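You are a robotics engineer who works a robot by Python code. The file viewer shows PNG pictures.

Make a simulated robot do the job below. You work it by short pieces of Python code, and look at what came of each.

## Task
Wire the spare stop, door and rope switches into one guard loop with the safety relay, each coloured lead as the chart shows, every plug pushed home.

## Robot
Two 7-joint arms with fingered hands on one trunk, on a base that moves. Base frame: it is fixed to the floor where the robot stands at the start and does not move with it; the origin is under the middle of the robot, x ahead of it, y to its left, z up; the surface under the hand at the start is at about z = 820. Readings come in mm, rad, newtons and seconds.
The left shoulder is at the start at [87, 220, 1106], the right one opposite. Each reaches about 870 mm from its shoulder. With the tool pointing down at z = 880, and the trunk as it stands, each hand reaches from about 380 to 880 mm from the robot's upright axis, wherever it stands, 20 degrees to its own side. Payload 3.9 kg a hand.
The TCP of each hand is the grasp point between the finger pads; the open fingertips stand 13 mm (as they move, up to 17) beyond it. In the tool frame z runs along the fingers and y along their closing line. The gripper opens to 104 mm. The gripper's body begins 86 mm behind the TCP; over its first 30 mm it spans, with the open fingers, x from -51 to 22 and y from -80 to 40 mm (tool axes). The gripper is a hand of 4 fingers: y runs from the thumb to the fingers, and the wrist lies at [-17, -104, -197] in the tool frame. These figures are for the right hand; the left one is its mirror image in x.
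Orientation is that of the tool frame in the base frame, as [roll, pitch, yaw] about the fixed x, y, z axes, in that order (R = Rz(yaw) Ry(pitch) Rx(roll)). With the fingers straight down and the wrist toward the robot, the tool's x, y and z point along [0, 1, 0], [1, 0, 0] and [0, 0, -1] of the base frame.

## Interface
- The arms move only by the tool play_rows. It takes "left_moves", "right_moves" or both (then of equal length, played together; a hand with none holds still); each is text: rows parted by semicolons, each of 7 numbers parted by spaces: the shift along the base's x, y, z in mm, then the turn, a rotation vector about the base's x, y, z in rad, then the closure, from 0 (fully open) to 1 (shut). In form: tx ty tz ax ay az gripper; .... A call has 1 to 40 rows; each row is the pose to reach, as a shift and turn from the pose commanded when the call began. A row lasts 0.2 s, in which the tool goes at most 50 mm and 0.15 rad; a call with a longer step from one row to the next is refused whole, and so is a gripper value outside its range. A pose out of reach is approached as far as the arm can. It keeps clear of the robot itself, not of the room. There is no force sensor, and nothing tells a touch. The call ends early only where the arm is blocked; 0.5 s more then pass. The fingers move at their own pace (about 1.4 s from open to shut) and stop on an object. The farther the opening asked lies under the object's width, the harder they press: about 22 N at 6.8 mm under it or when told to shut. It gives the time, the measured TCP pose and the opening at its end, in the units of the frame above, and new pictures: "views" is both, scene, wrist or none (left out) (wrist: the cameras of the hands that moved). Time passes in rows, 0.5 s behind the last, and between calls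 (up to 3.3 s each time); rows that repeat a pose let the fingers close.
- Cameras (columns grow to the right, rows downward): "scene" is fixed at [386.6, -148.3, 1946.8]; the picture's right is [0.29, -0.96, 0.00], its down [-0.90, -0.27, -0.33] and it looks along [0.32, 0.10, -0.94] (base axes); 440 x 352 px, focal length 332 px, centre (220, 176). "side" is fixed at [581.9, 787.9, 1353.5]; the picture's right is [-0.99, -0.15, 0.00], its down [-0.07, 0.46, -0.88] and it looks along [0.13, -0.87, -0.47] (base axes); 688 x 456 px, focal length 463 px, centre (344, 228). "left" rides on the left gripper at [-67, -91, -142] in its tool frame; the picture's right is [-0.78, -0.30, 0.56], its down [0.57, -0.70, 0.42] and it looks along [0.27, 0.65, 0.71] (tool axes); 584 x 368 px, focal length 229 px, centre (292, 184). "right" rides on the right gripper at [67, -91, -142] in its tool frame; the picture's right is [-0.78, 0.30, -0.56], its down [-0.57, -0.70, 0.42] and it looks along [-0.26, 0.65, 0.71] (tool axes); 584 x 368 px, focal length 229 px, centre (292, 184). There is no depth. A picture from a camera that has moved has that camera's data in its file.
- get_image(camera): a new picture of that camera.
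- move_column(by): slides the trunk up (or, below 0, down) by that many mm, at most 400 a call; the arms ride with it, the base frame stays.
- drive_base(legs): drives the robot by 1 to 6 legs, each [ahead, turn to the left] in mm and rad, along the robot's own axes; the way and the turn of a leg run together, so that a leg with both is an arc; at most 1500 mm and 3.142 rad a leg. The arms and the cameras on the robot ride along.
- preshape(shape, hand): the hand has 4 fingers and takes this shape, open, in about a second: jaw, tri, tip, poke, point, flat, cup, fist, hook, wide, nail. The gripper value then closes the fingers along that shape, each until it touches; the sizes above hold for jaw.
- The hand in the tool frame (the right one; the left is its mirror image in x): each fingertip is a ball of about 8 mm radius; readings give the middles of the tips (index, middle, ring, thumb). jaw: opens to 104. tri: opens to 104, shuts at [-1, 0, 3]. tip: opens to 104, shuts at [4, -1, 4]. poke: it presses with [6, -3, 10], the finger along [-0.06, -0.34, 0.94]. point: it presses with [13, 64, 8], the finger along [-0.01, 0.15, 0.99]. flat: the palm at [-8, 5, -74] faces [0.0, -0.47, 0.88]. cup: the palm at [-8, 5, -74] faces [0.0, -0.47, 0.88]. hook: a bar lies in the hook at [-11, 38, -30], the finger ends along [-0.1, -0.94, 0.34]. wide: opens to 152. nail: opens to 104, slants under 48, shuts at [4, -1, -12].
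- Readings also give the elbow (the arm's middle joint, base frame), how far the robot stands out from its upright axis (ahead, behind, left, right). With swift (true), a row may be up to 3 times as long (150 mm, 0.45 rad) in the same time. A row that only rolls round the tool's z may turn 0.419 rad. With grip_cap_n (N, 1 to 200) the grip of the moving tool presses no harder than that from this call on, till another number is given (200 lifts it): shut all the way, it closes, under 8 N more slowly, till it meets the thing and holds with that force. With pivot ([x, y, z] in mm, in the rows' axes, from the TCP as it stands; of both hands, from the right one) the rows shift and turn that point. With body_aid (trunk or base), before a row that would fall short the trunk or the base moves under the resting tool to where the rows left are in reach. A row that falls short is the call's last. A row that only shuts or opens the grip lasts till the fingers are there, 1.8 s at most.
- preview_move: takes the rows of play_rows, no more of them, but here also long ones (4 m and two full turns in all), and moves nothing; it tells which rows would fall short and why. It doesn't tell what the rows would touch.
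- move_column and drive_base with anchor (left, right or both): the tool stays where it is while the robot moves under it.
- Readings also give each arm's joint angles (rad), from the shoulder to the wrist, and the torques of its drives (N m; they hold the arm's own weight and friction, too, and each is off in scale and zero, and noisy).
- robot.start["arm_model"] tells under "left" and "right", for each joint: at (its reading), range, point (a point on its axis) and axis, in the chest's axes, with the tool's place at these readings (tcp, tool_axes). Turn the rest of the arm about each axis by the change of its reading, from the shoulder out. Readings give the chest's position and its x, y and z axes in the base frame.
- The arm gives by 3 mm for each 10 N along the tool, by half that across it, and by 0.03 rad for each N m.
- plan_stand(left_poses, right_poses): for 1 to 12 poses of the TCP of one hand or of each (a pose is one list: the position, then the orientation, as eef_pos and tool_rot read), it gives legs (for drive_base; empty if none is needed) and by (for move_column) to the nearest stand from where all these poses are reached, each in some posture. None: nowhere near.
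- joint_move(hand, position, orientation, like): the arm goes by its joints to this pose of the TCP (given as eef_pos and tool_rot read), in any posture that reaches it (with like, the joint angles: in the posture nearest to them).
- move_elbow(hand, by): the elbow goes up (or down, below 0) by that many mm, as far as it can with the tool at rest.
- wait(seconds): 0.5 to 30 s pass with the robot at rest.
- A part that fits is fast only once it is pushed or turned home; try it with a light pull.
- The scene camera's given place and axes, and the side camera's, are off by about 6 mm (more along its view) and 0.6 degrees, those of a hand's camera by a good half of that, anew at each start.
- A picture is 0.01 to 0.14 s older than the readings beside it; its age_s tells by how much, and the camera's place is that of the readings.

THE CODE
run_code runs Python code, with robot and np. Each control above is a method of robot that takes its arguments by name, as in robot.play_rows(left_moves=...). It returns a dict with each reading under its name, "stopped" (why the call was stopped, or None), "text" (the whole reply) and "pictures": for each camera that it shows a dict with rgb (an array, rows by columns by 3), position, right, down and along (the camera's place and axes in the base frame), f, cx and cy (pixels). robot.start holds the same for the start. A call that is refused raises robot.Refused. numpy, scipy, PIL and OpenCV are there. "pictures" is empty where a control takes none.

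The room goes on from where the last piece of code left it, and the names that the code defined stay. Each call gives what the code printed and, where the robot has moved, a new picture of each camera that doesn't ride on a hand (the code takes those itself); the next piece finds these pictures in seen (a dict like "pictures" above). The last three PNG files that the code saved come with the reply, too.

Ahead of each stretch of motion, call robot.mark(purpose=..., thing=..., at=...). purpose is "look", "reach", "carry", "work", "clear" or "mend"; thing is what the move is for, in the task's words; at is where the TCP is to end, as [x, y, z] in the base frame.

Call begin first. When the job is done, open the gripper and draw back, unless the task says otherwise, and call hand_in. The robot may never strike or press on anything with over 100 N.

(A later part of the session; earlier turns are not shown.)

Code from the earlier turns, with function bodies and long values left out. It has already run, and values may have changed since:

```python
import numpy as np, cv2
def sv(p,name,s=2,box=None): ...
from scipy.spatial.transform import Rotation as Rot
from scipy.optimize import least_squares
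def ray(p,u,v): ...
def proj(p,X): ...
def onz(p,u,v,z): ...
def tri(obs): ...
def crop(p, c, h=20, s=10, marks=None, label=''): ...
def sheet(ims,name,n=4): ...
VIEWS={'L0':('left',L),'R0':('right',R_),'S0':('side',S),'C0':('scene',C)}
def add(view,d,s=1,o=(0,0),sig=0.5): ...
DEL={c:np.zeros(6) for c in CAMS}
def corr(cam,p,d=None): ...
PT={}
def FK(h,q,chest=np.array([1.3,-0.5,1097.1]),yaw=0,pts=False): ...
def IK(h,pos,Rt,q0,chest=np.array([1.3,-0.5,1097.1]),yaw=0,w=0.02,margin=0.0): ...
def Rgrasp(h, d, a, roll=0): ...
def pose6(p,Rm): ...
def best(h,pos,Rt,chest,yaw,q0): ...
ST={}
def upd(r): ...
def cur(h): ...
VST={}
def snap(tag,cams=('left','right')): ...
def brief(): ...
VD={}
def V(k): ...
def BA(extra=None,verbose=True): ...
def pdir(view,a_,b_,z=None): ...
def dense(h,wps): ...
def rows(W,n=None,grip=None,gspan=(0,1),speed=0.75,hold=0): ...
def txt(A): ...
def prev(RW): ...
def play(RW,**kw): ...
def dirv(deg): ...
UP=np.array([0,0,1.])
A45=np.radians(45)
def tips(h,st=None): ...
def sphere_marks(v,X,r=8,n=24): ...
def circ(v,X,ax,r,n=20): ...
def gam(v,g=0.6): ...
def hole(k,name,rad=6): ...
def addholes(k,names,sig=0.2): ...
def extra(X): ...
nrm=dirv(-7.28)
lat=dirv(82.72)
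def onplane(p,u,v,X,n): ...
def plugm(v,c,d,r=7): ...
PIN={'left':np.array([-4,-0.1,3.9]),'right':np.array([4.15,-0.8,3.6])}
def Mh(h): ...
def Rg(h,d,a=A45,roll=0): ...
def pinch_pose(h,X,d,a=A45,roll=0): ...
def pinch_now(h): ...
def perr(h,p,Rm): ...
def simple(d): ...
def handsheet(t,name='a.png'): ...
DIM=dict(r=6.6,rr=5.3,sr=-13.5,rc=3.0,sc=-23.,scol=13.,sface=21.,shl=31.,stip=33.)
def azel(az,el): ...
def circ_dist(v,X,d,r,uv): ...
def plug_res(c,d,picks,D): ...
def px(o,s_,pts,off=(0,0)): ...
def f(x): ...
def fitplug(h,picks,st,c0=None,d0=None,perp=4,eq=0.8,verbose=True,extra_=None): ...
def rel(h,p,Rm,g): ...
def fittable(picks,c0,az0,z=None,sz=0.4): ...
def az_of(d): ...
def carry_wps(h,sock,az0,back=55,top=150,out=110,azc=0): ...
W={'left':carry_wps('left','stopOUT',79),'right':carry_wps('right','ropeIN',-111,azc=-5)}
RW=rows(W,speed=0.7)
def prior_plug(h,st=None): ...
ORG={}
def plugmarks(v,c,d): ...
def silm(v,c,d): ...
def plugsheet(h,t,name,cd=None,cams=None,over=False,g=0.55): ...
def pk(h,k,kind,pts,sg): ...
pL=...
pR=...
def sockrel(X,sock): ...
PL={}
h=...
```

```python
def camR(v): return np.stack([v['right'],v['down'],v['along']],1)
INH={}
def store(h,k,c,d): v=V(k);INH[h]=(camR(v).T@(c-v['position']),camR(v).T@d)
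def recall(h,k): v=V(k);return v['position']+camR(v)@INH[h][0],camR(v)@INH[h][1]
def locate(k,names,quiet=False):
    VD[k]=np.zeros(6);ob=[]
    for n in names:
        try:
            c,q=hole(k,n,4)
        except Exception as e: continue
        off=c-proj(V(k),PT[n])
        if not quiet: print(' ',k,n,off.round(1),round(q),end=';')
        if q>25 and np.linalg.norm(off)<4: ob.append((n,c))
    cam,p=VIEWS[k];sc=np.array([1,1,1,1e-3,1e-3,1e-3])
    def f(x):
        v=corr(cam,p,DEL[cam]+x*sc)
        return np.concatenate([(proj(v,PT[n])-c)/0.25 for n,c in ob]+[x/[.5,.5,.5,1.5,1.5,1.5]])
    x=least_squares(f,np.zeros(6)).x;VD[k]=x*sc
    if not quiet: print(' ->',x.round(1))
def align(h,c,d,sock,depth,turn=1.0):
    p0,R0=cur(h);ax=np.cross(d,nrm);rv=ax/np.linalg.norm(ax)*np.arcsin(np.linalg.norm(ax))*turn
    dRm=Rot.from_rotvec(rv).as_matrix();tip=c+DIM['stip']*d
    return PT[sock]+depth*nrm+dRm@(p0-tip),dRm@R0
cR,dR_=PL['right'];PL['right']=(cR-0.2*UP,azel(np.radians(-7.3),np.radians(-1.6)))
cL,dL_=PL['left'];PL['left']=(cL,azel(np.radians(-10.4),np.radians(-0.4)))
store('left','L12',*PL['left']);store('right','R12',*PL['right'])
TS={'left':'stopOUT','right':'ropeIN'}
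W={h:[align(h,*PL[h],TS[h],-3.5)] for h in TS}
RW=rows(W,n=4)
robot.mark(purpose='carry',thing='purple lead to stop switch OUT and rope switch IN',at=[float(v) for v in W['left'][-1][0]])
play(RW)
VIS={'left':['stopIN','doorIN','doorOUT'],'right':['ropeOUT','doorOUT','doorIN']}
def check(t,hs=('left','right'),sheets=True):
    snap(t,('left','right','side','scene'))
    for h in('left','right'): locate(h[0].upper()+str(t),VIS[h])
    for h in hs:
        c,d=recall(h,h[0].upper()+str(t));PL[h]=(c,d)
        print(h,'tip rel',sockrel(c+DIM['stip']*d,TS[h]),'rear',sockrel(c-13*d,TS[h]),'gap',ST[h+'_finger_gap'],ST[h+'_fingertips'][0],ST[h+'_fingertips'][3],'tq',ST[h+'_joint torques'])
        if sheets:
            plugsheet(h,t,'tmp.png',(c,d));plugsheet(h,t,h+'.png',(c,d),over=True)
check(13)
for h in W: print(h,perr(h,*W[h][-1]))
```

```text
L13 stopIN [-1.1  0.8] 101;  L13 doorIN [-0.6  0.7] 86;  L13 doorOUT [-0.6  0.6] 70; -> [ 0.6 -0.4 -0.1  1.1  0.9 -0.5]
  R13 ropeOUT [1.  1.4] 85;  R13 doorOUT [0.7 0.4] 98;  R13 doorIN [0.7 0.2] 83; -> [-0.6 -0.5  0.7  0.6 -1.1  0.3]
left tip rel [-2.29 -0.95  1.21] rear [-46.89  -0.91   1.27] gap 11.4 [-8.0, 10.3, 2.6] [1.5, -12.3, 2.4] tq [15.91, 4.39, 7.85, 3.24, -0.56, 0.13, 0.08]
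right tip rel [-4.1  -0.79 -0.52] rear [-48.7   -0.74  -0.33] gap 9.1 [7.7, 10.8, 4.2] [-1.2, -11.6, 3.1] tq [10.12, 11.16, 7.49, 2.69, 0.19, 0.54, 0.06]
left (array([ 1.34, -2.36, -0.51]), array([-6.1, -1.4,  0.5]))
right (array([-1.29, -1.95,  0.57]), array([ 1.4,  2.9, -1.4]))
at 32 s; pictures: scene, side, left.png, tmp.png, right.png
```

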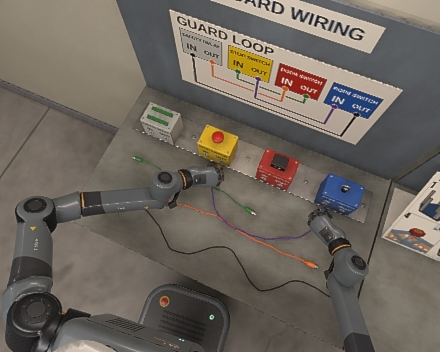

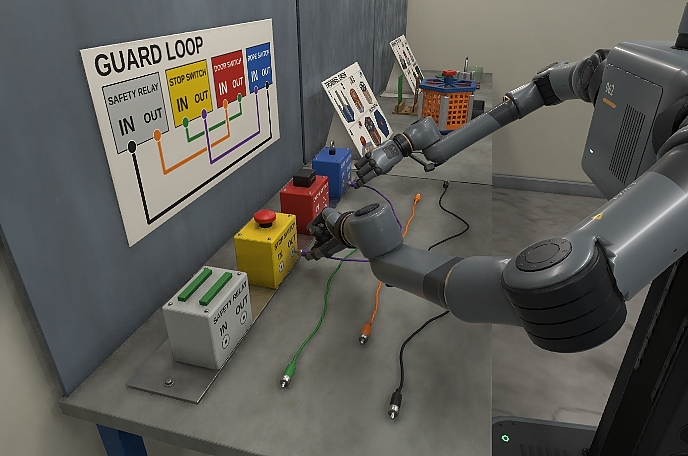

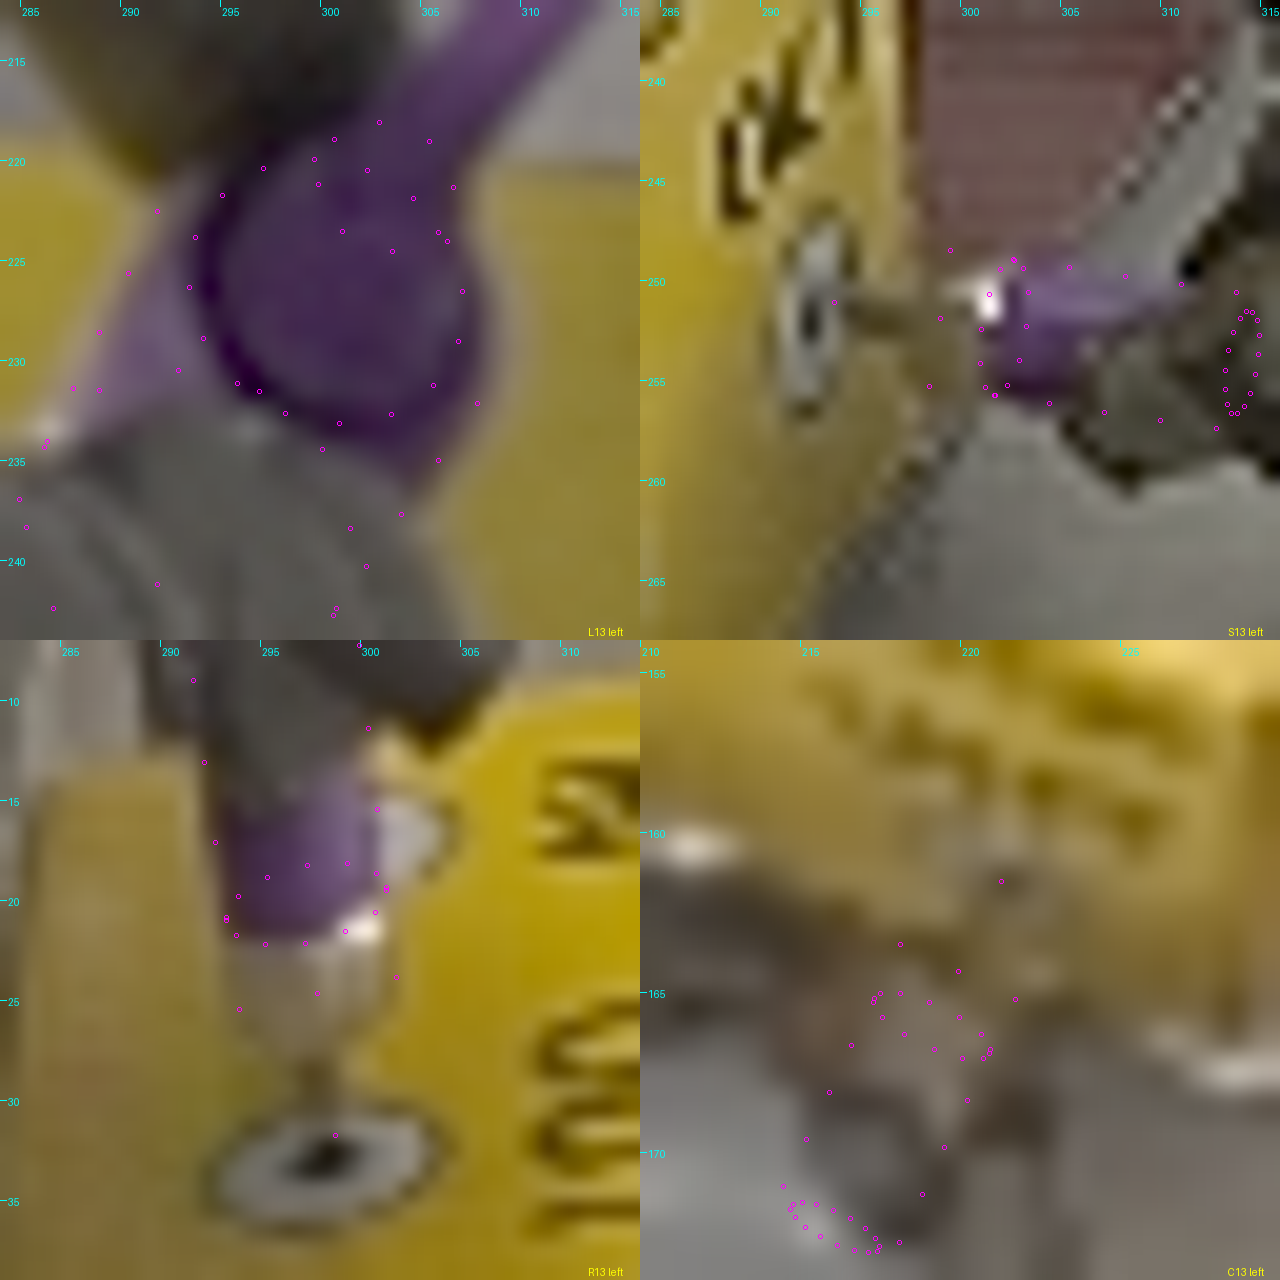

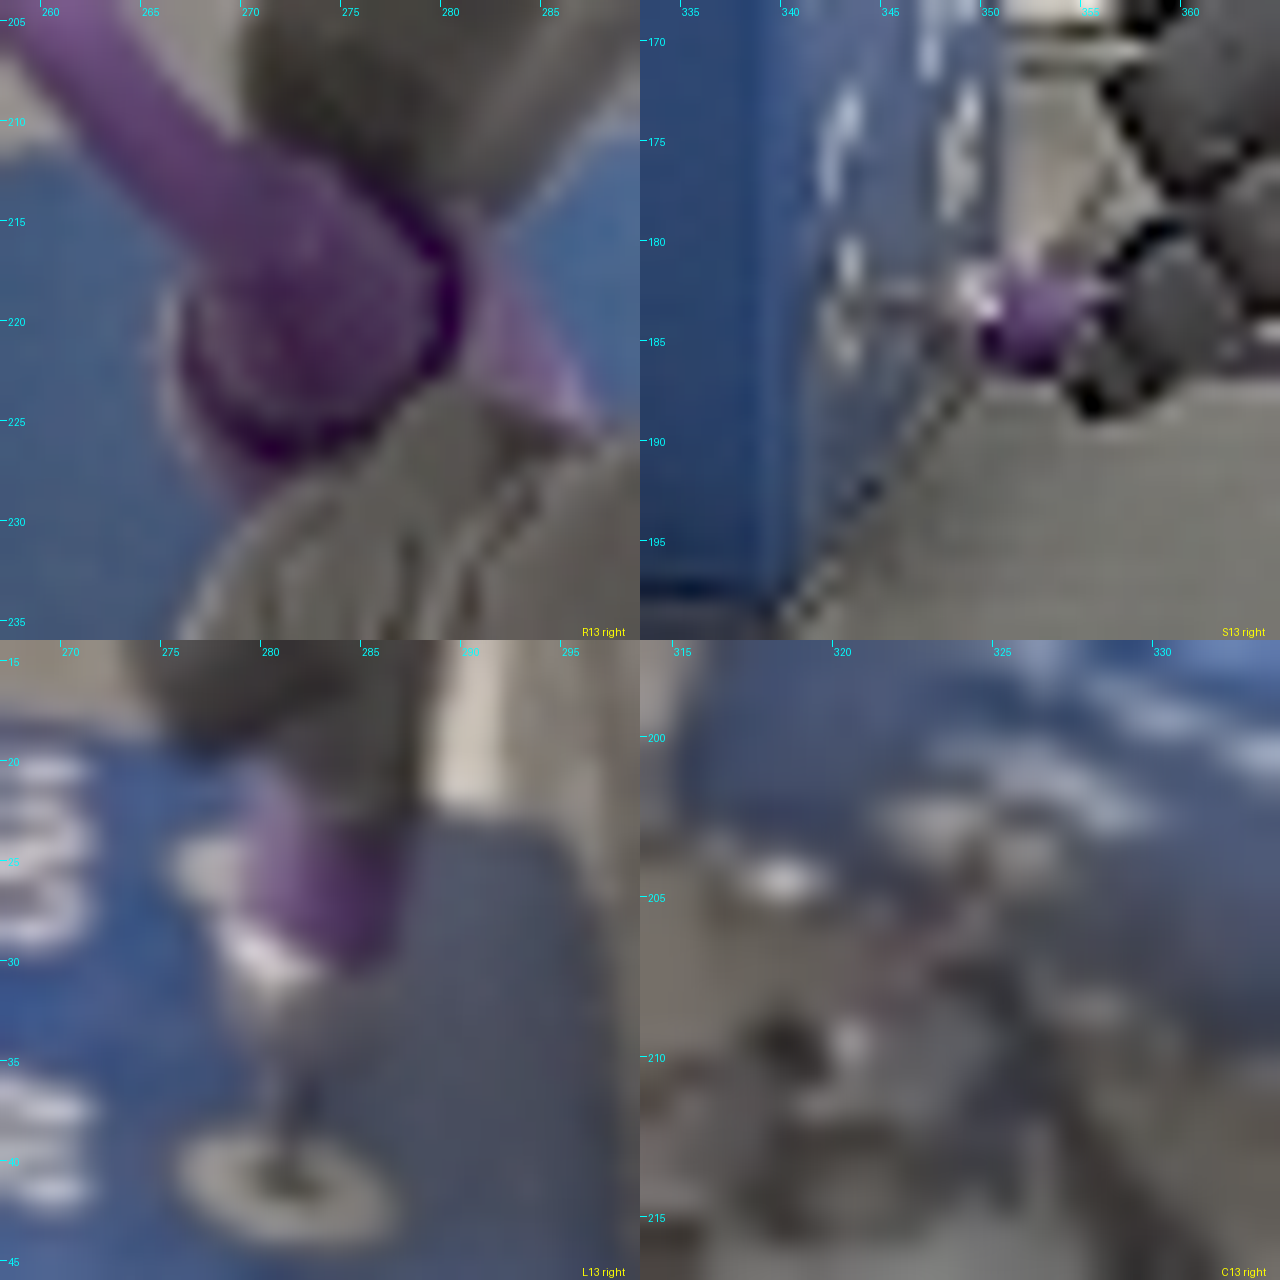

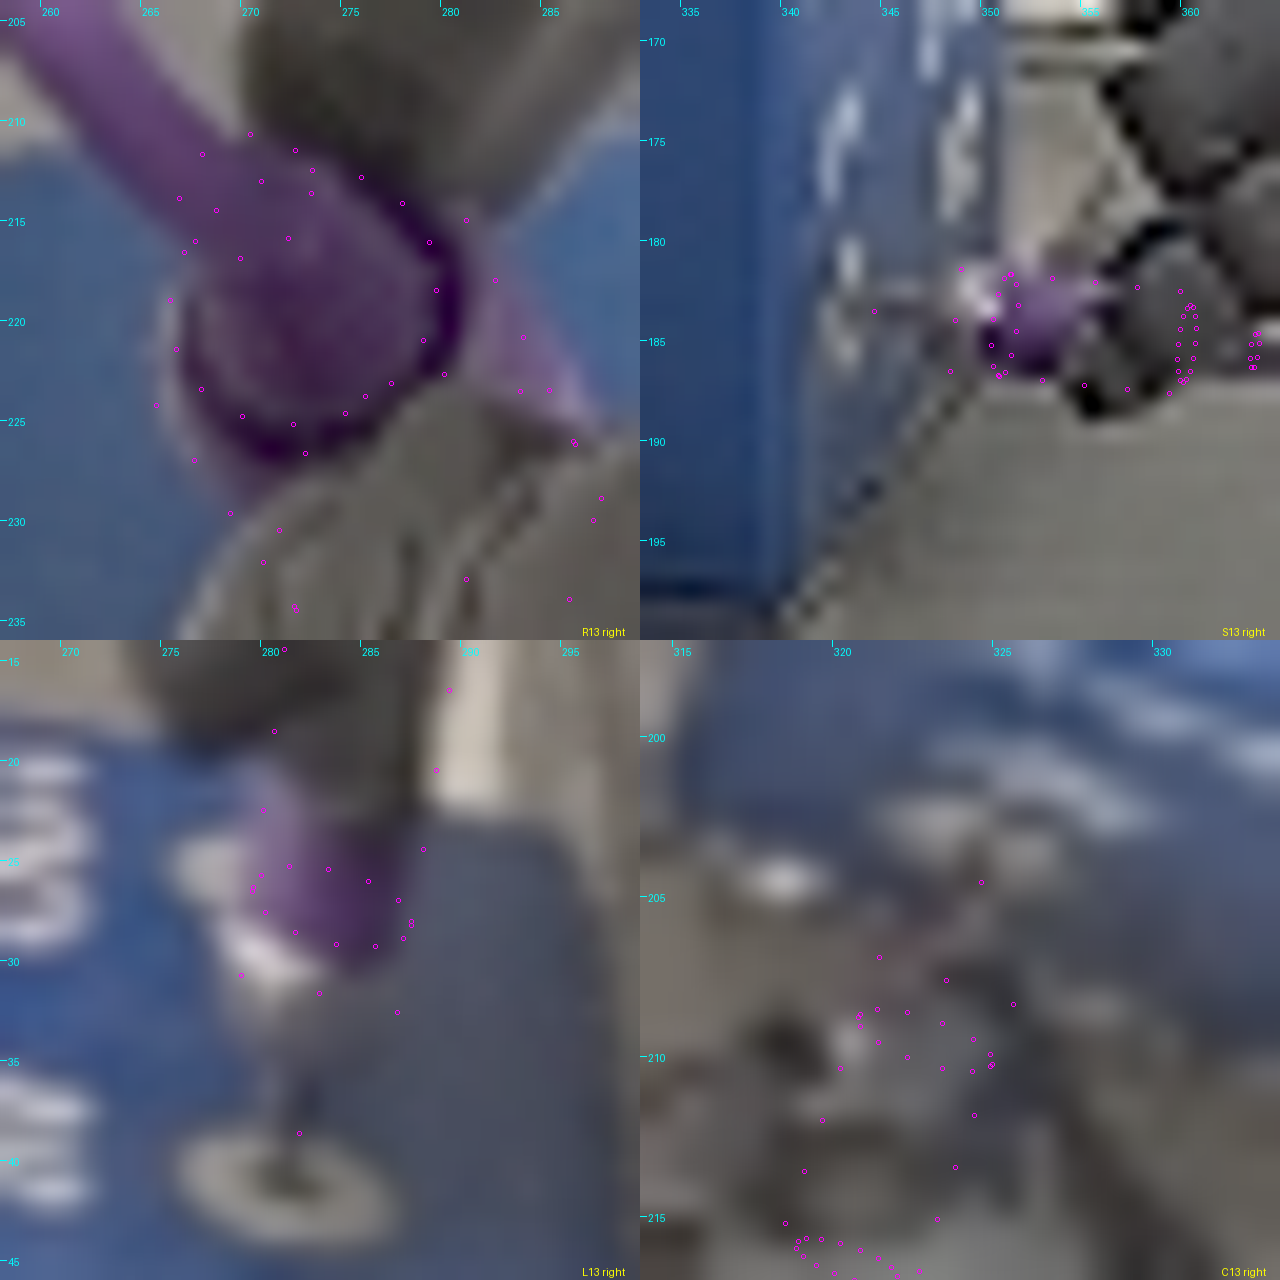

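```python
def pushrows(sh,n,g=1.0):
    return np.array([[*(np.array(sh)*(i+1)/n),0,0,0,g] for i in range(n)])
def B(i,l,u): return i*nrm+l*lat+u*UP
robot.mark(purpose='work',thing='purple lead: push both plugs home',at=[float(v) for v in cur('left')[0]+B(8.5,0,0)])
play({'left':pushrows(B(8.5,0.6,-0.4),3),'right':pushrows(B(10,0.8,0),3)})
def check(t,hs=('left','right'),over=False):
    snap(t,('left','right','side','scene'))
    for h in('left','right'): locate(h[0].upper()+str(t),VIS[h])
    for h in hs:
        c,d=recall(h,h[0].upper()+str(t));PL[h]=(c,d)
        print(h,'tip rel',sockrel(c+DIM['stip']*d,TS[h]),'rear',sockrel(c-13*d,TS[h]),'gap',ST[h+'_finger_gap'],ST[h+'_fingertips'][0],ST[h+'_fingertips'][3],'tq',ST[h+'_joint torques'])
        plugsheet(h,t,h+'.png',(c,d))
        if over: plugsheet(h,t,h+'.png',(c,d),over=True)
check(14,over=True)
```

```text
L14 stopIN [0.2 2.6] 88;  L14 doorIN [0.1 1.3] 85;  L14 doorOUT [0.1 1.2] 63; -> [-0.1 -1.   0.5  2.3 -0.2 -0. ]
  R14 ropeOUT [-1.2  1.5] 72;  R14 doorOUT [-0.7  1. ] 99;  R14 doorIN [-0.6  0.8] 84; -> [ 0.6 -0.7  0.2  1.6  1.1 -0.3]
left tip rel [ 3.53 -0.75  0.91] rear [-41.07  -0.56   0.94] gap 12.4 [-7.4, 9.5, 3.2] [1.6, -13.5, 2.0] tq [17.73, 5.77, 8.84, 2.53, -0.5, -0.23, -0.05]
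right tip rel [ 3.25 -0.54  0.63] rear [-41.35  -0.54   0.8 ] gap 7.8 [8.0, 9.5, 3.7] [-2.7, -12.3, 1.9] tq [13.49, 11.52, 8.82, 2.27, 0.38, -0.03, -0.09]
at 33 s; pictures: scene, side, left.png, right.png
```

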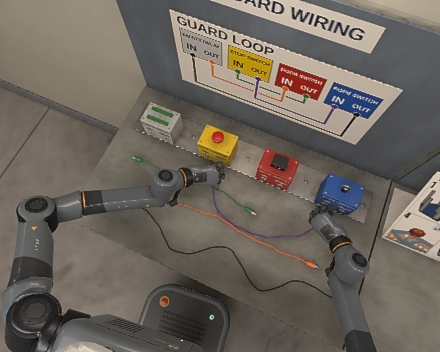

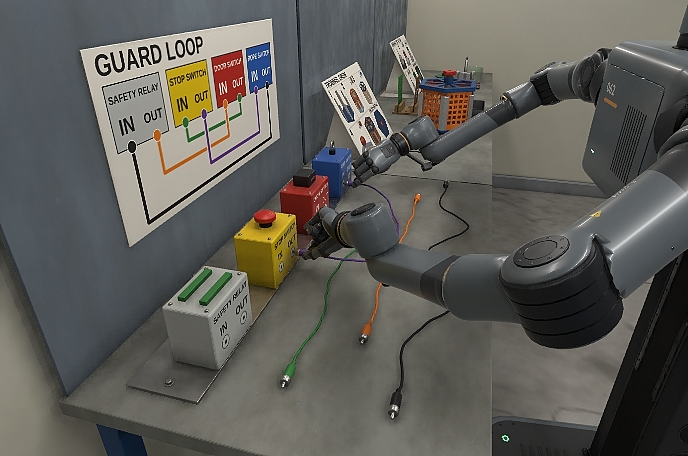

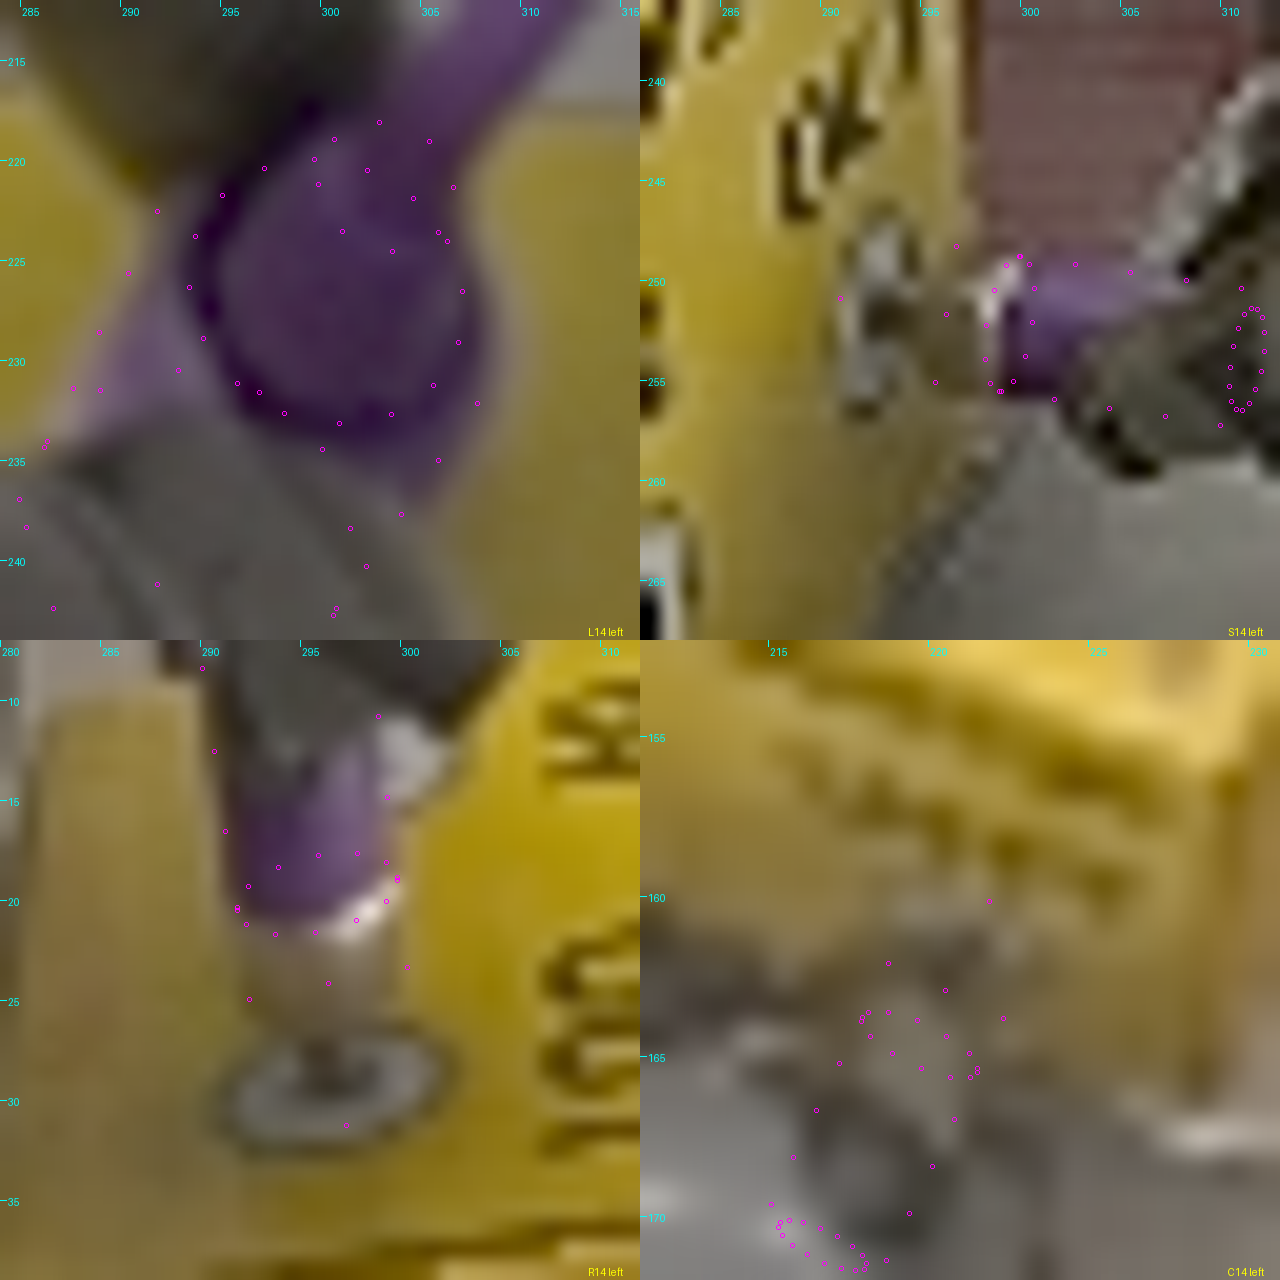

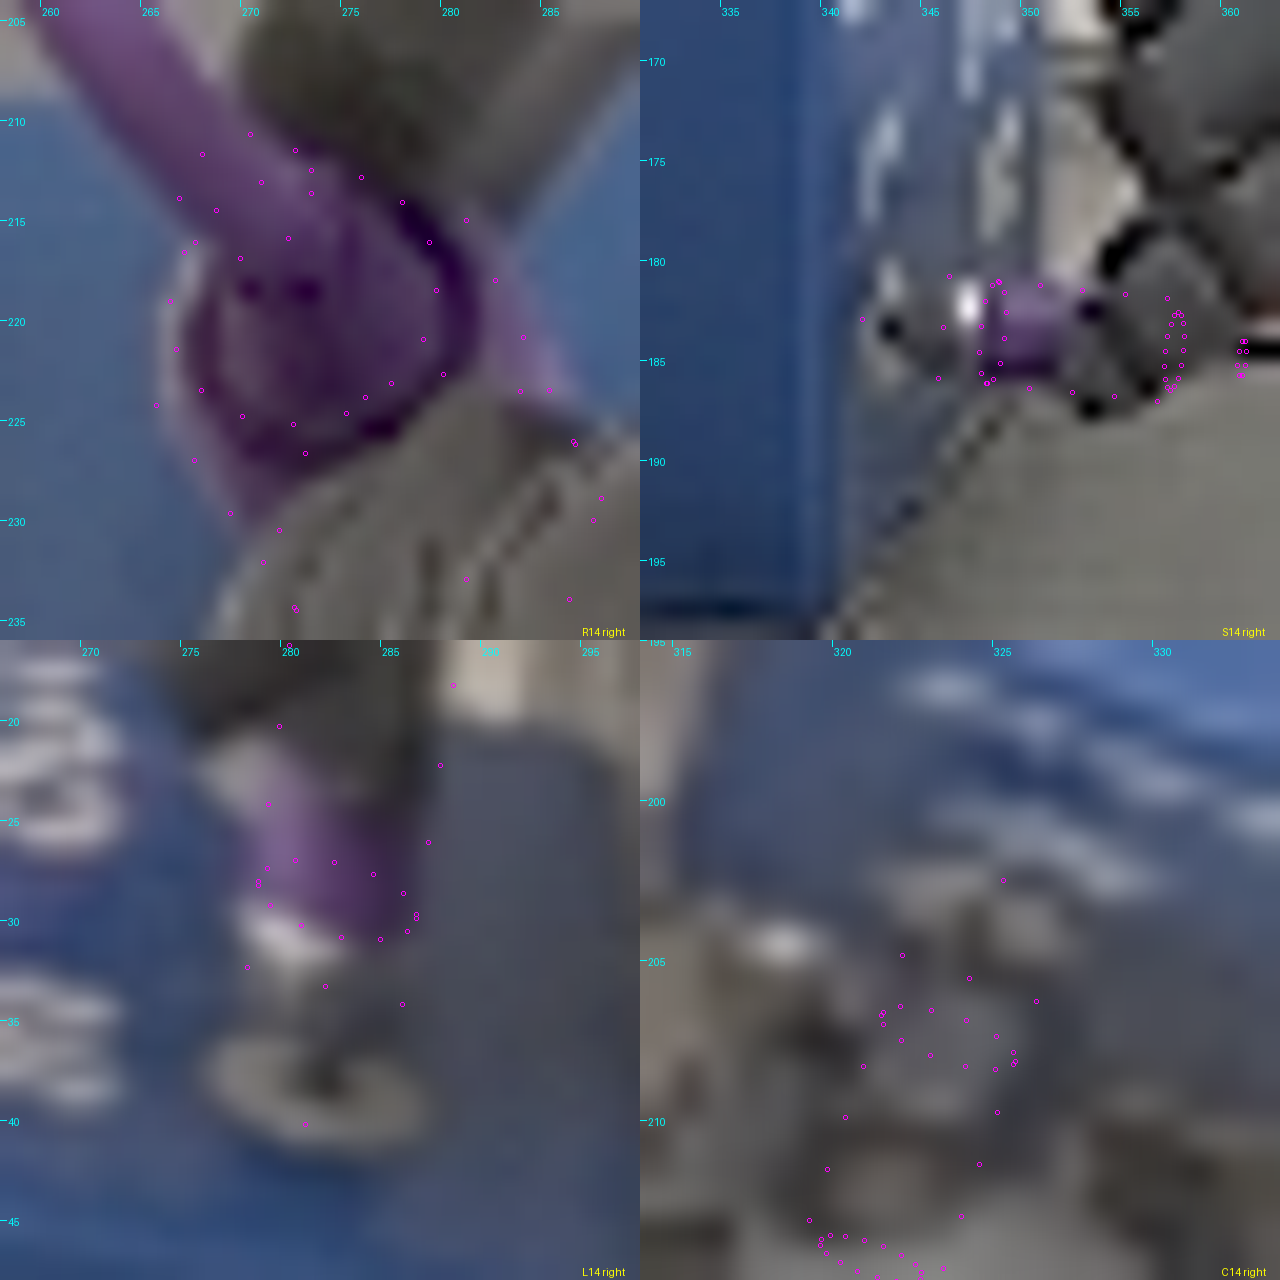

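```python
play({'left':pushrows(B(6,0.3,-0.4),3),'right':pushrows(B(6,0.3,-0.4),3)})
check(15,over=True)
```

```text
L15 stopIN [-0.3  1.5] 85;  L15 doorIN [-0.4  0.7] 82;  L15 doorOUT [-0.3  0.6] 61; -> [ 0.2 -0.6  0.4  1.2  0.6  0.4]
  R15 ropeOUT [-0.4  1.1] 68;  R15 doorOUT [-0.3  1.5] 97;  R15 doorIN [-0.4  1.5] 85; -> [ 0.2 -0.7 -0.6  2.5  0.6  0.2]
left tip rel [6.27 0.09 0.82] rear [-38.33   0.24   0.92] gap 10.7 [-8.0, 8.9, 3.0] [2.0, -12.3, 2.4] tq [19.8, 6.2, 9.96, 1.08, -0.59, -0.75, -0.23]
right tip rel [ 7.06 -0.01 -0.25] rear [-37.53   0.08  -0.01] gap 8.3 [8.0, 9.5, 3.7] [-4.2, -11.2, 1.6] tq [16.19, 10.03, 9.41, 1.95, 0.27, 0.38, -0.17]
at 34 s; pictures: scene, side, left.png, right.png
```

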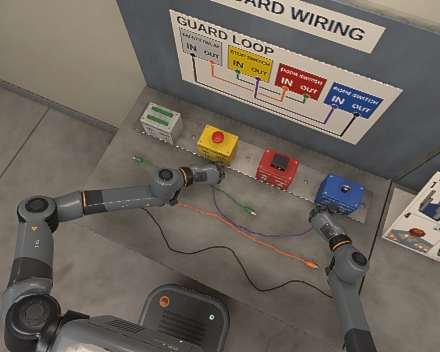

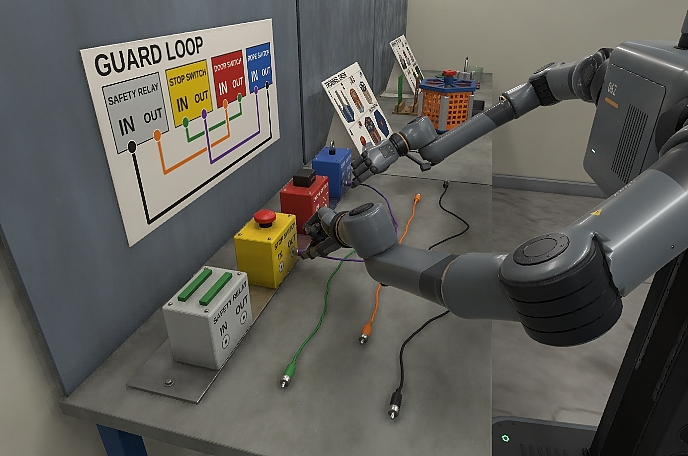

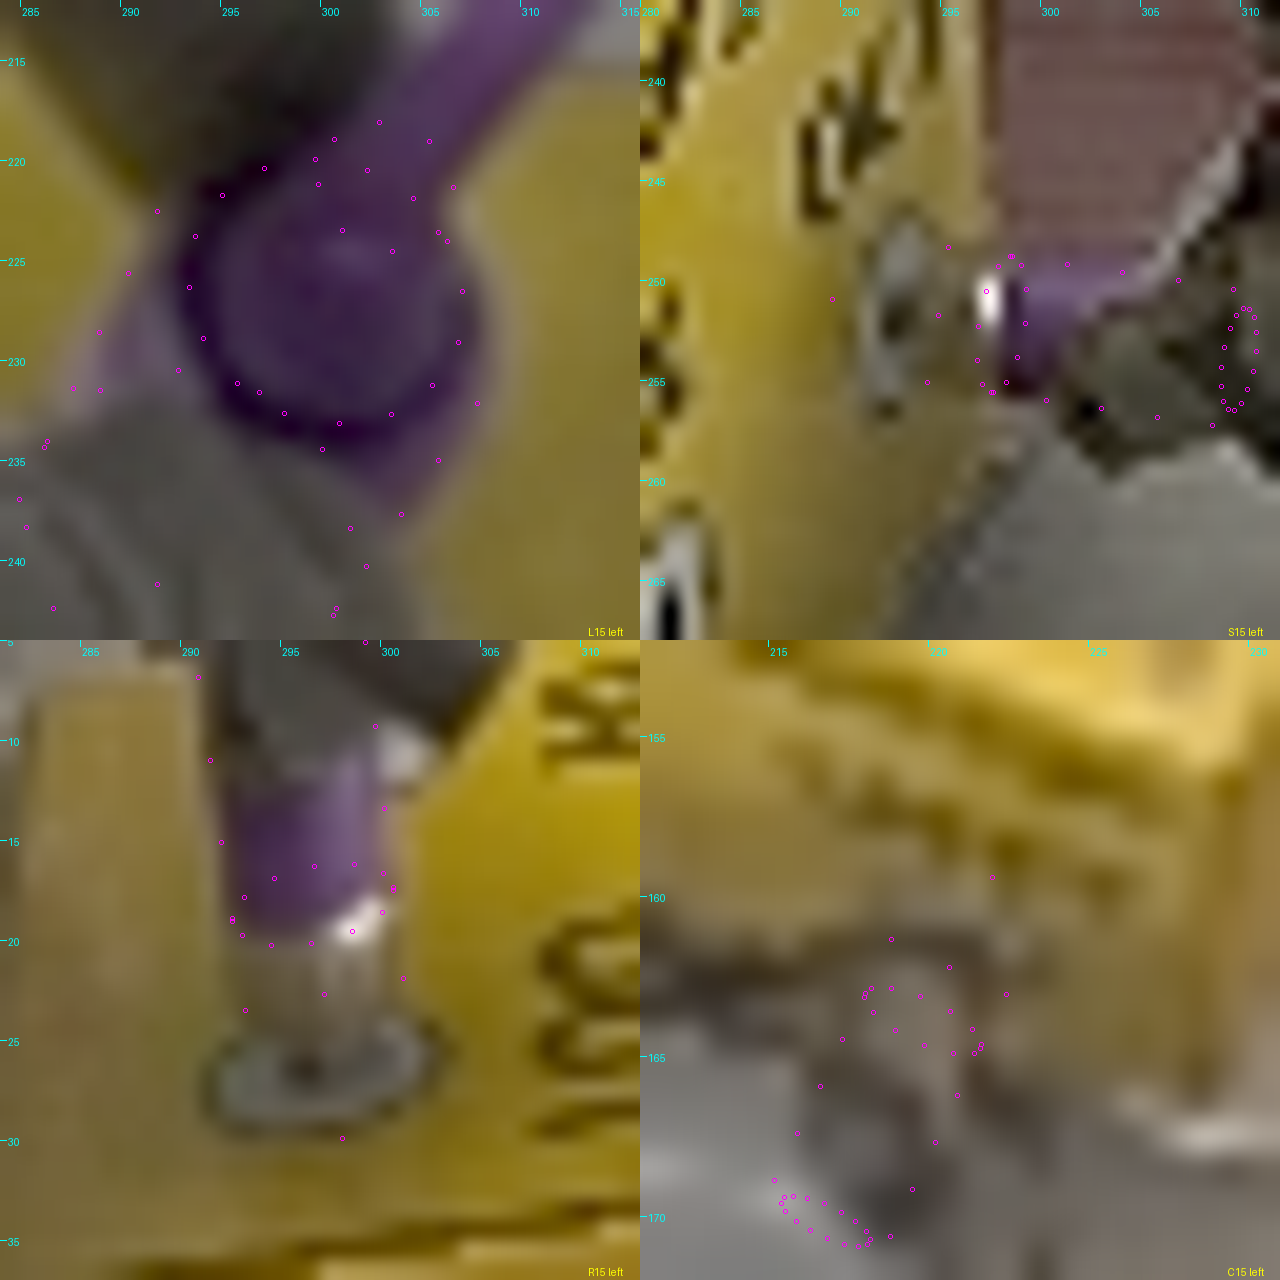

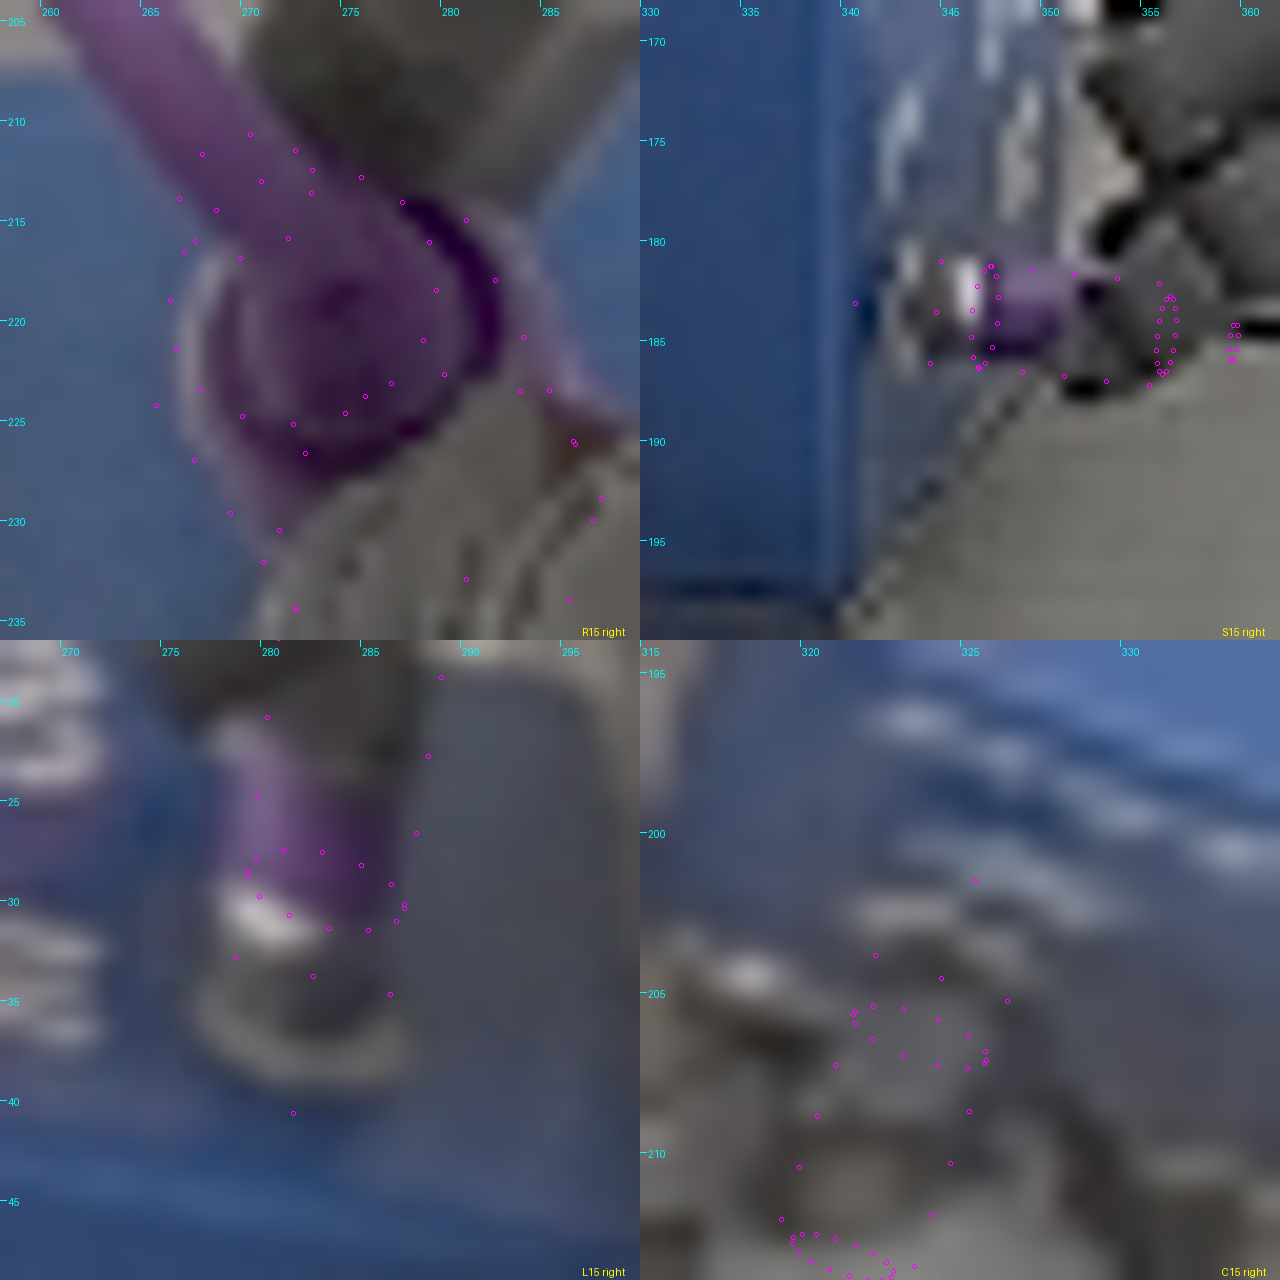

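```python
play({'left':pushrows(B(8,0,-0.3),3),'right':pushrows(B(7,0,0),3)})
check(16,over=True)
```

```text
L16 stopIN [-1.   2.1] 75;  L16 doorIN [-0.6  0.8] 81;  L16 doorOUT [-0.6  0.6] 64; -> [ 0.5 -0.8  0.6  1.3  1.  -0.2]
  R16 ropeOUT [1.  0.4] 62;  R16 doorOUT [ 0.7 -0. ] 96;  R16 doorIN [ 0.6 -0. ] 81; -> [-0.5 -0.1  0.2  0.  -1.   0.2]
left tip rel [11.32 -0.69  1.68] rear [-33.27  -0.5    1.8 ] gap 10.9 [-8.0, 8.9, 3.0] [1.5, -12.7, 2.5] tq [21.39, 5.53, 12.14, -0.49, -0.65, -1.07, -0.44]
right tip rel [9.11 0.52 0.43] rear [-35.49   0.61   0.82] gap 8.2 [8.0, 9.5, 3.7] [-1.9, -11.0, 2.0] tq [20.47, 11.26, 11.97, 0.36, 0.64, -0.88, -0.54]
at 35 s; pictures: scene, side, left.png, right.png
```

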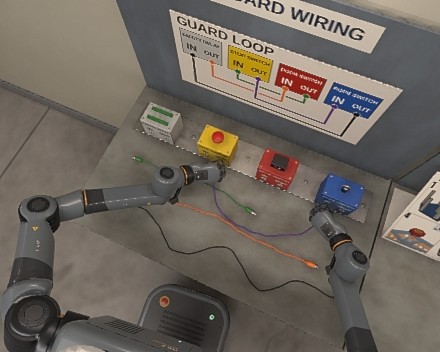

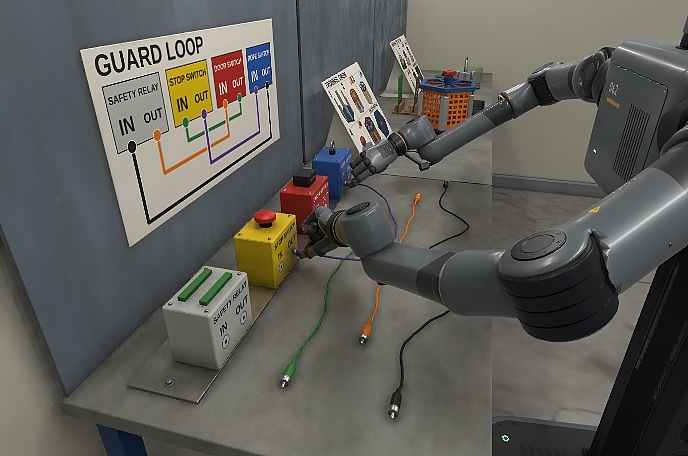

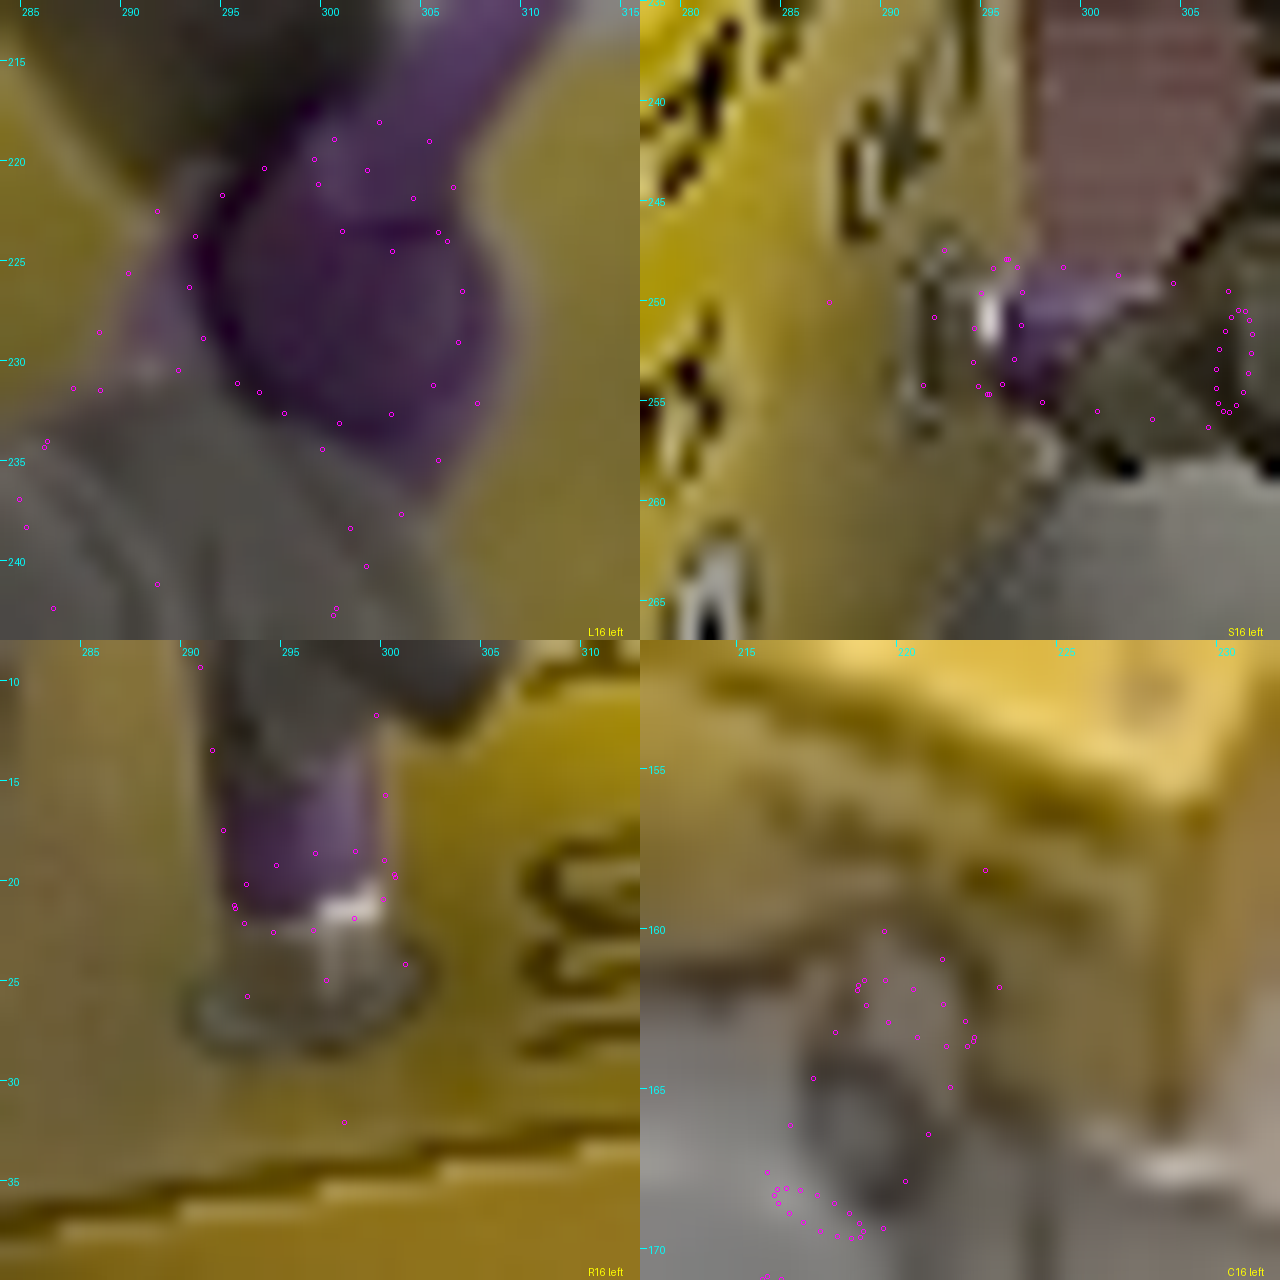

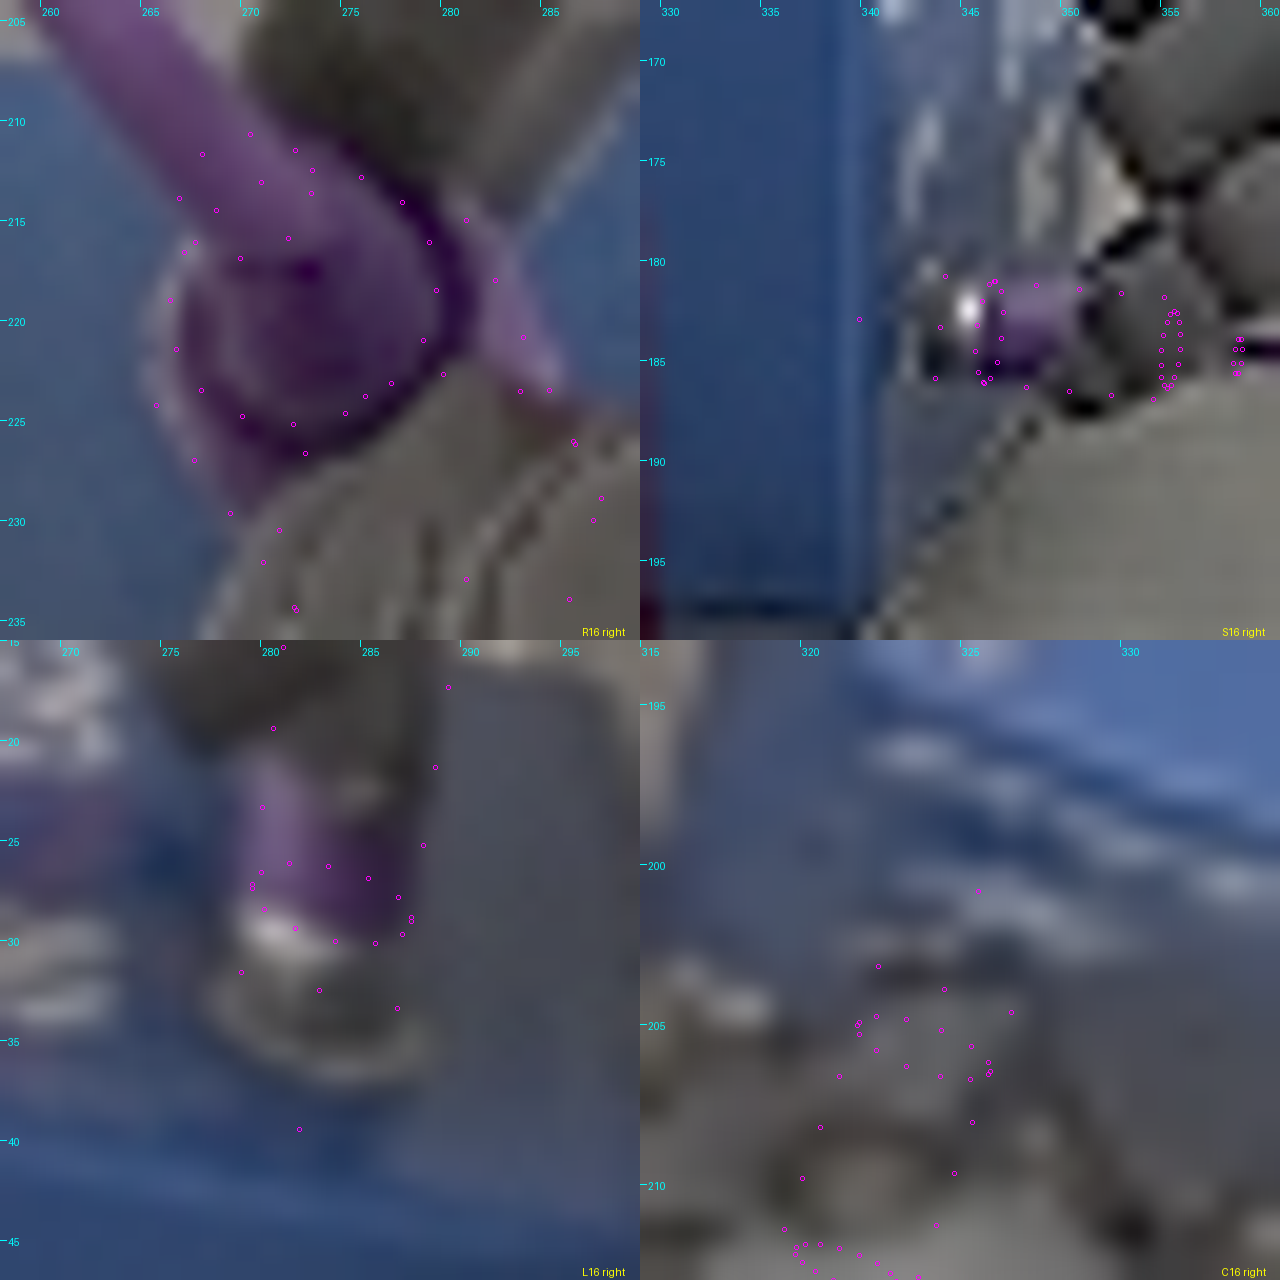

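```python
def force(h,st0,st1=None):
    st1=st1 or ST;q=np.array(st1[h+'_joint angles']);p0,_=FK(h,q)
    J=np.array([(FK(h,q+1e-4*np.eye(7)[i])[0]-p0)/1e-4 for i in range(7)])/1000
    dt=np.array(st1[h+'_joint torques'])-np.array(st0[h+'_joint torques'])
    w=np.array([1,1,1,1,2.5,2.5,2.5]);F=np.linalg.lstsq(J*w[:,None],dt*w,rcond=None)[0]
    return np.array([F@nrm,F@lat,F[2]]).round(1)
for t in(14,15,16): print(t,[force(h,VST['L13'],VST['L%d'%t]) for h in('left','right')])
play({'left':pushrows(B(3,0,-0.5),2),'right':pushrows(B(2,0,0),2)})
check(17,over=True);print([force(h,VST['L13']) for h in('left','right')])
```

```text
14 [array([1.4, 1.6, 2.1]), array([ 8.7,  1.1, -0.8])]
15 [array([7.8, 0.5, 1.6]), array([15.7,  4.7, -2.6])]
16 [array([16.8, -2.8, -0. ]), array([27.3,  3.8, -2.8])]
  L17 stopIN [-0.8  1.9] 74;  L17 doorIN [-0.6  0.8] 82;  L17 doorOUT [-0.5  0.6] 65; -> [ 0.4 -0.7  0.5  1.2  0.9 -0. ]
  R17 ropeOUT [0.9 0.5] 63;  R17 doorOUT [0.7 0. ] 99;  R17 doorIN [0.6 0. ] 80; -> [-0.5 -0.2  0.3  0.1 -1.   0.1]
left tip rel [11.66 -0.64  1.65] rear [-32.94  -0.39   1.81] gap 11.0 [-8.0, 8.9, 3.0] [1.5, -12.7, 2.5] tq [23.31, 7.28, 12.75, -1.26, -0.65, -1.52, -0.52]
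right tip rel [9.55 0.73 0.11] rear [-35.04   0.79   0.56] gap 8.8 [8.4, 9.3, 3.2] [-3.5, -11.7, 1.6] tq [22.05, 11.8, 12.74, 0.26, 0.74, -1.33, -0.8]
[array([17.5, -0.6,  2.3]), array([31. ,  3.6, -2.7])]
at 36 s; pictures: scene, side, left.png, right.png
```

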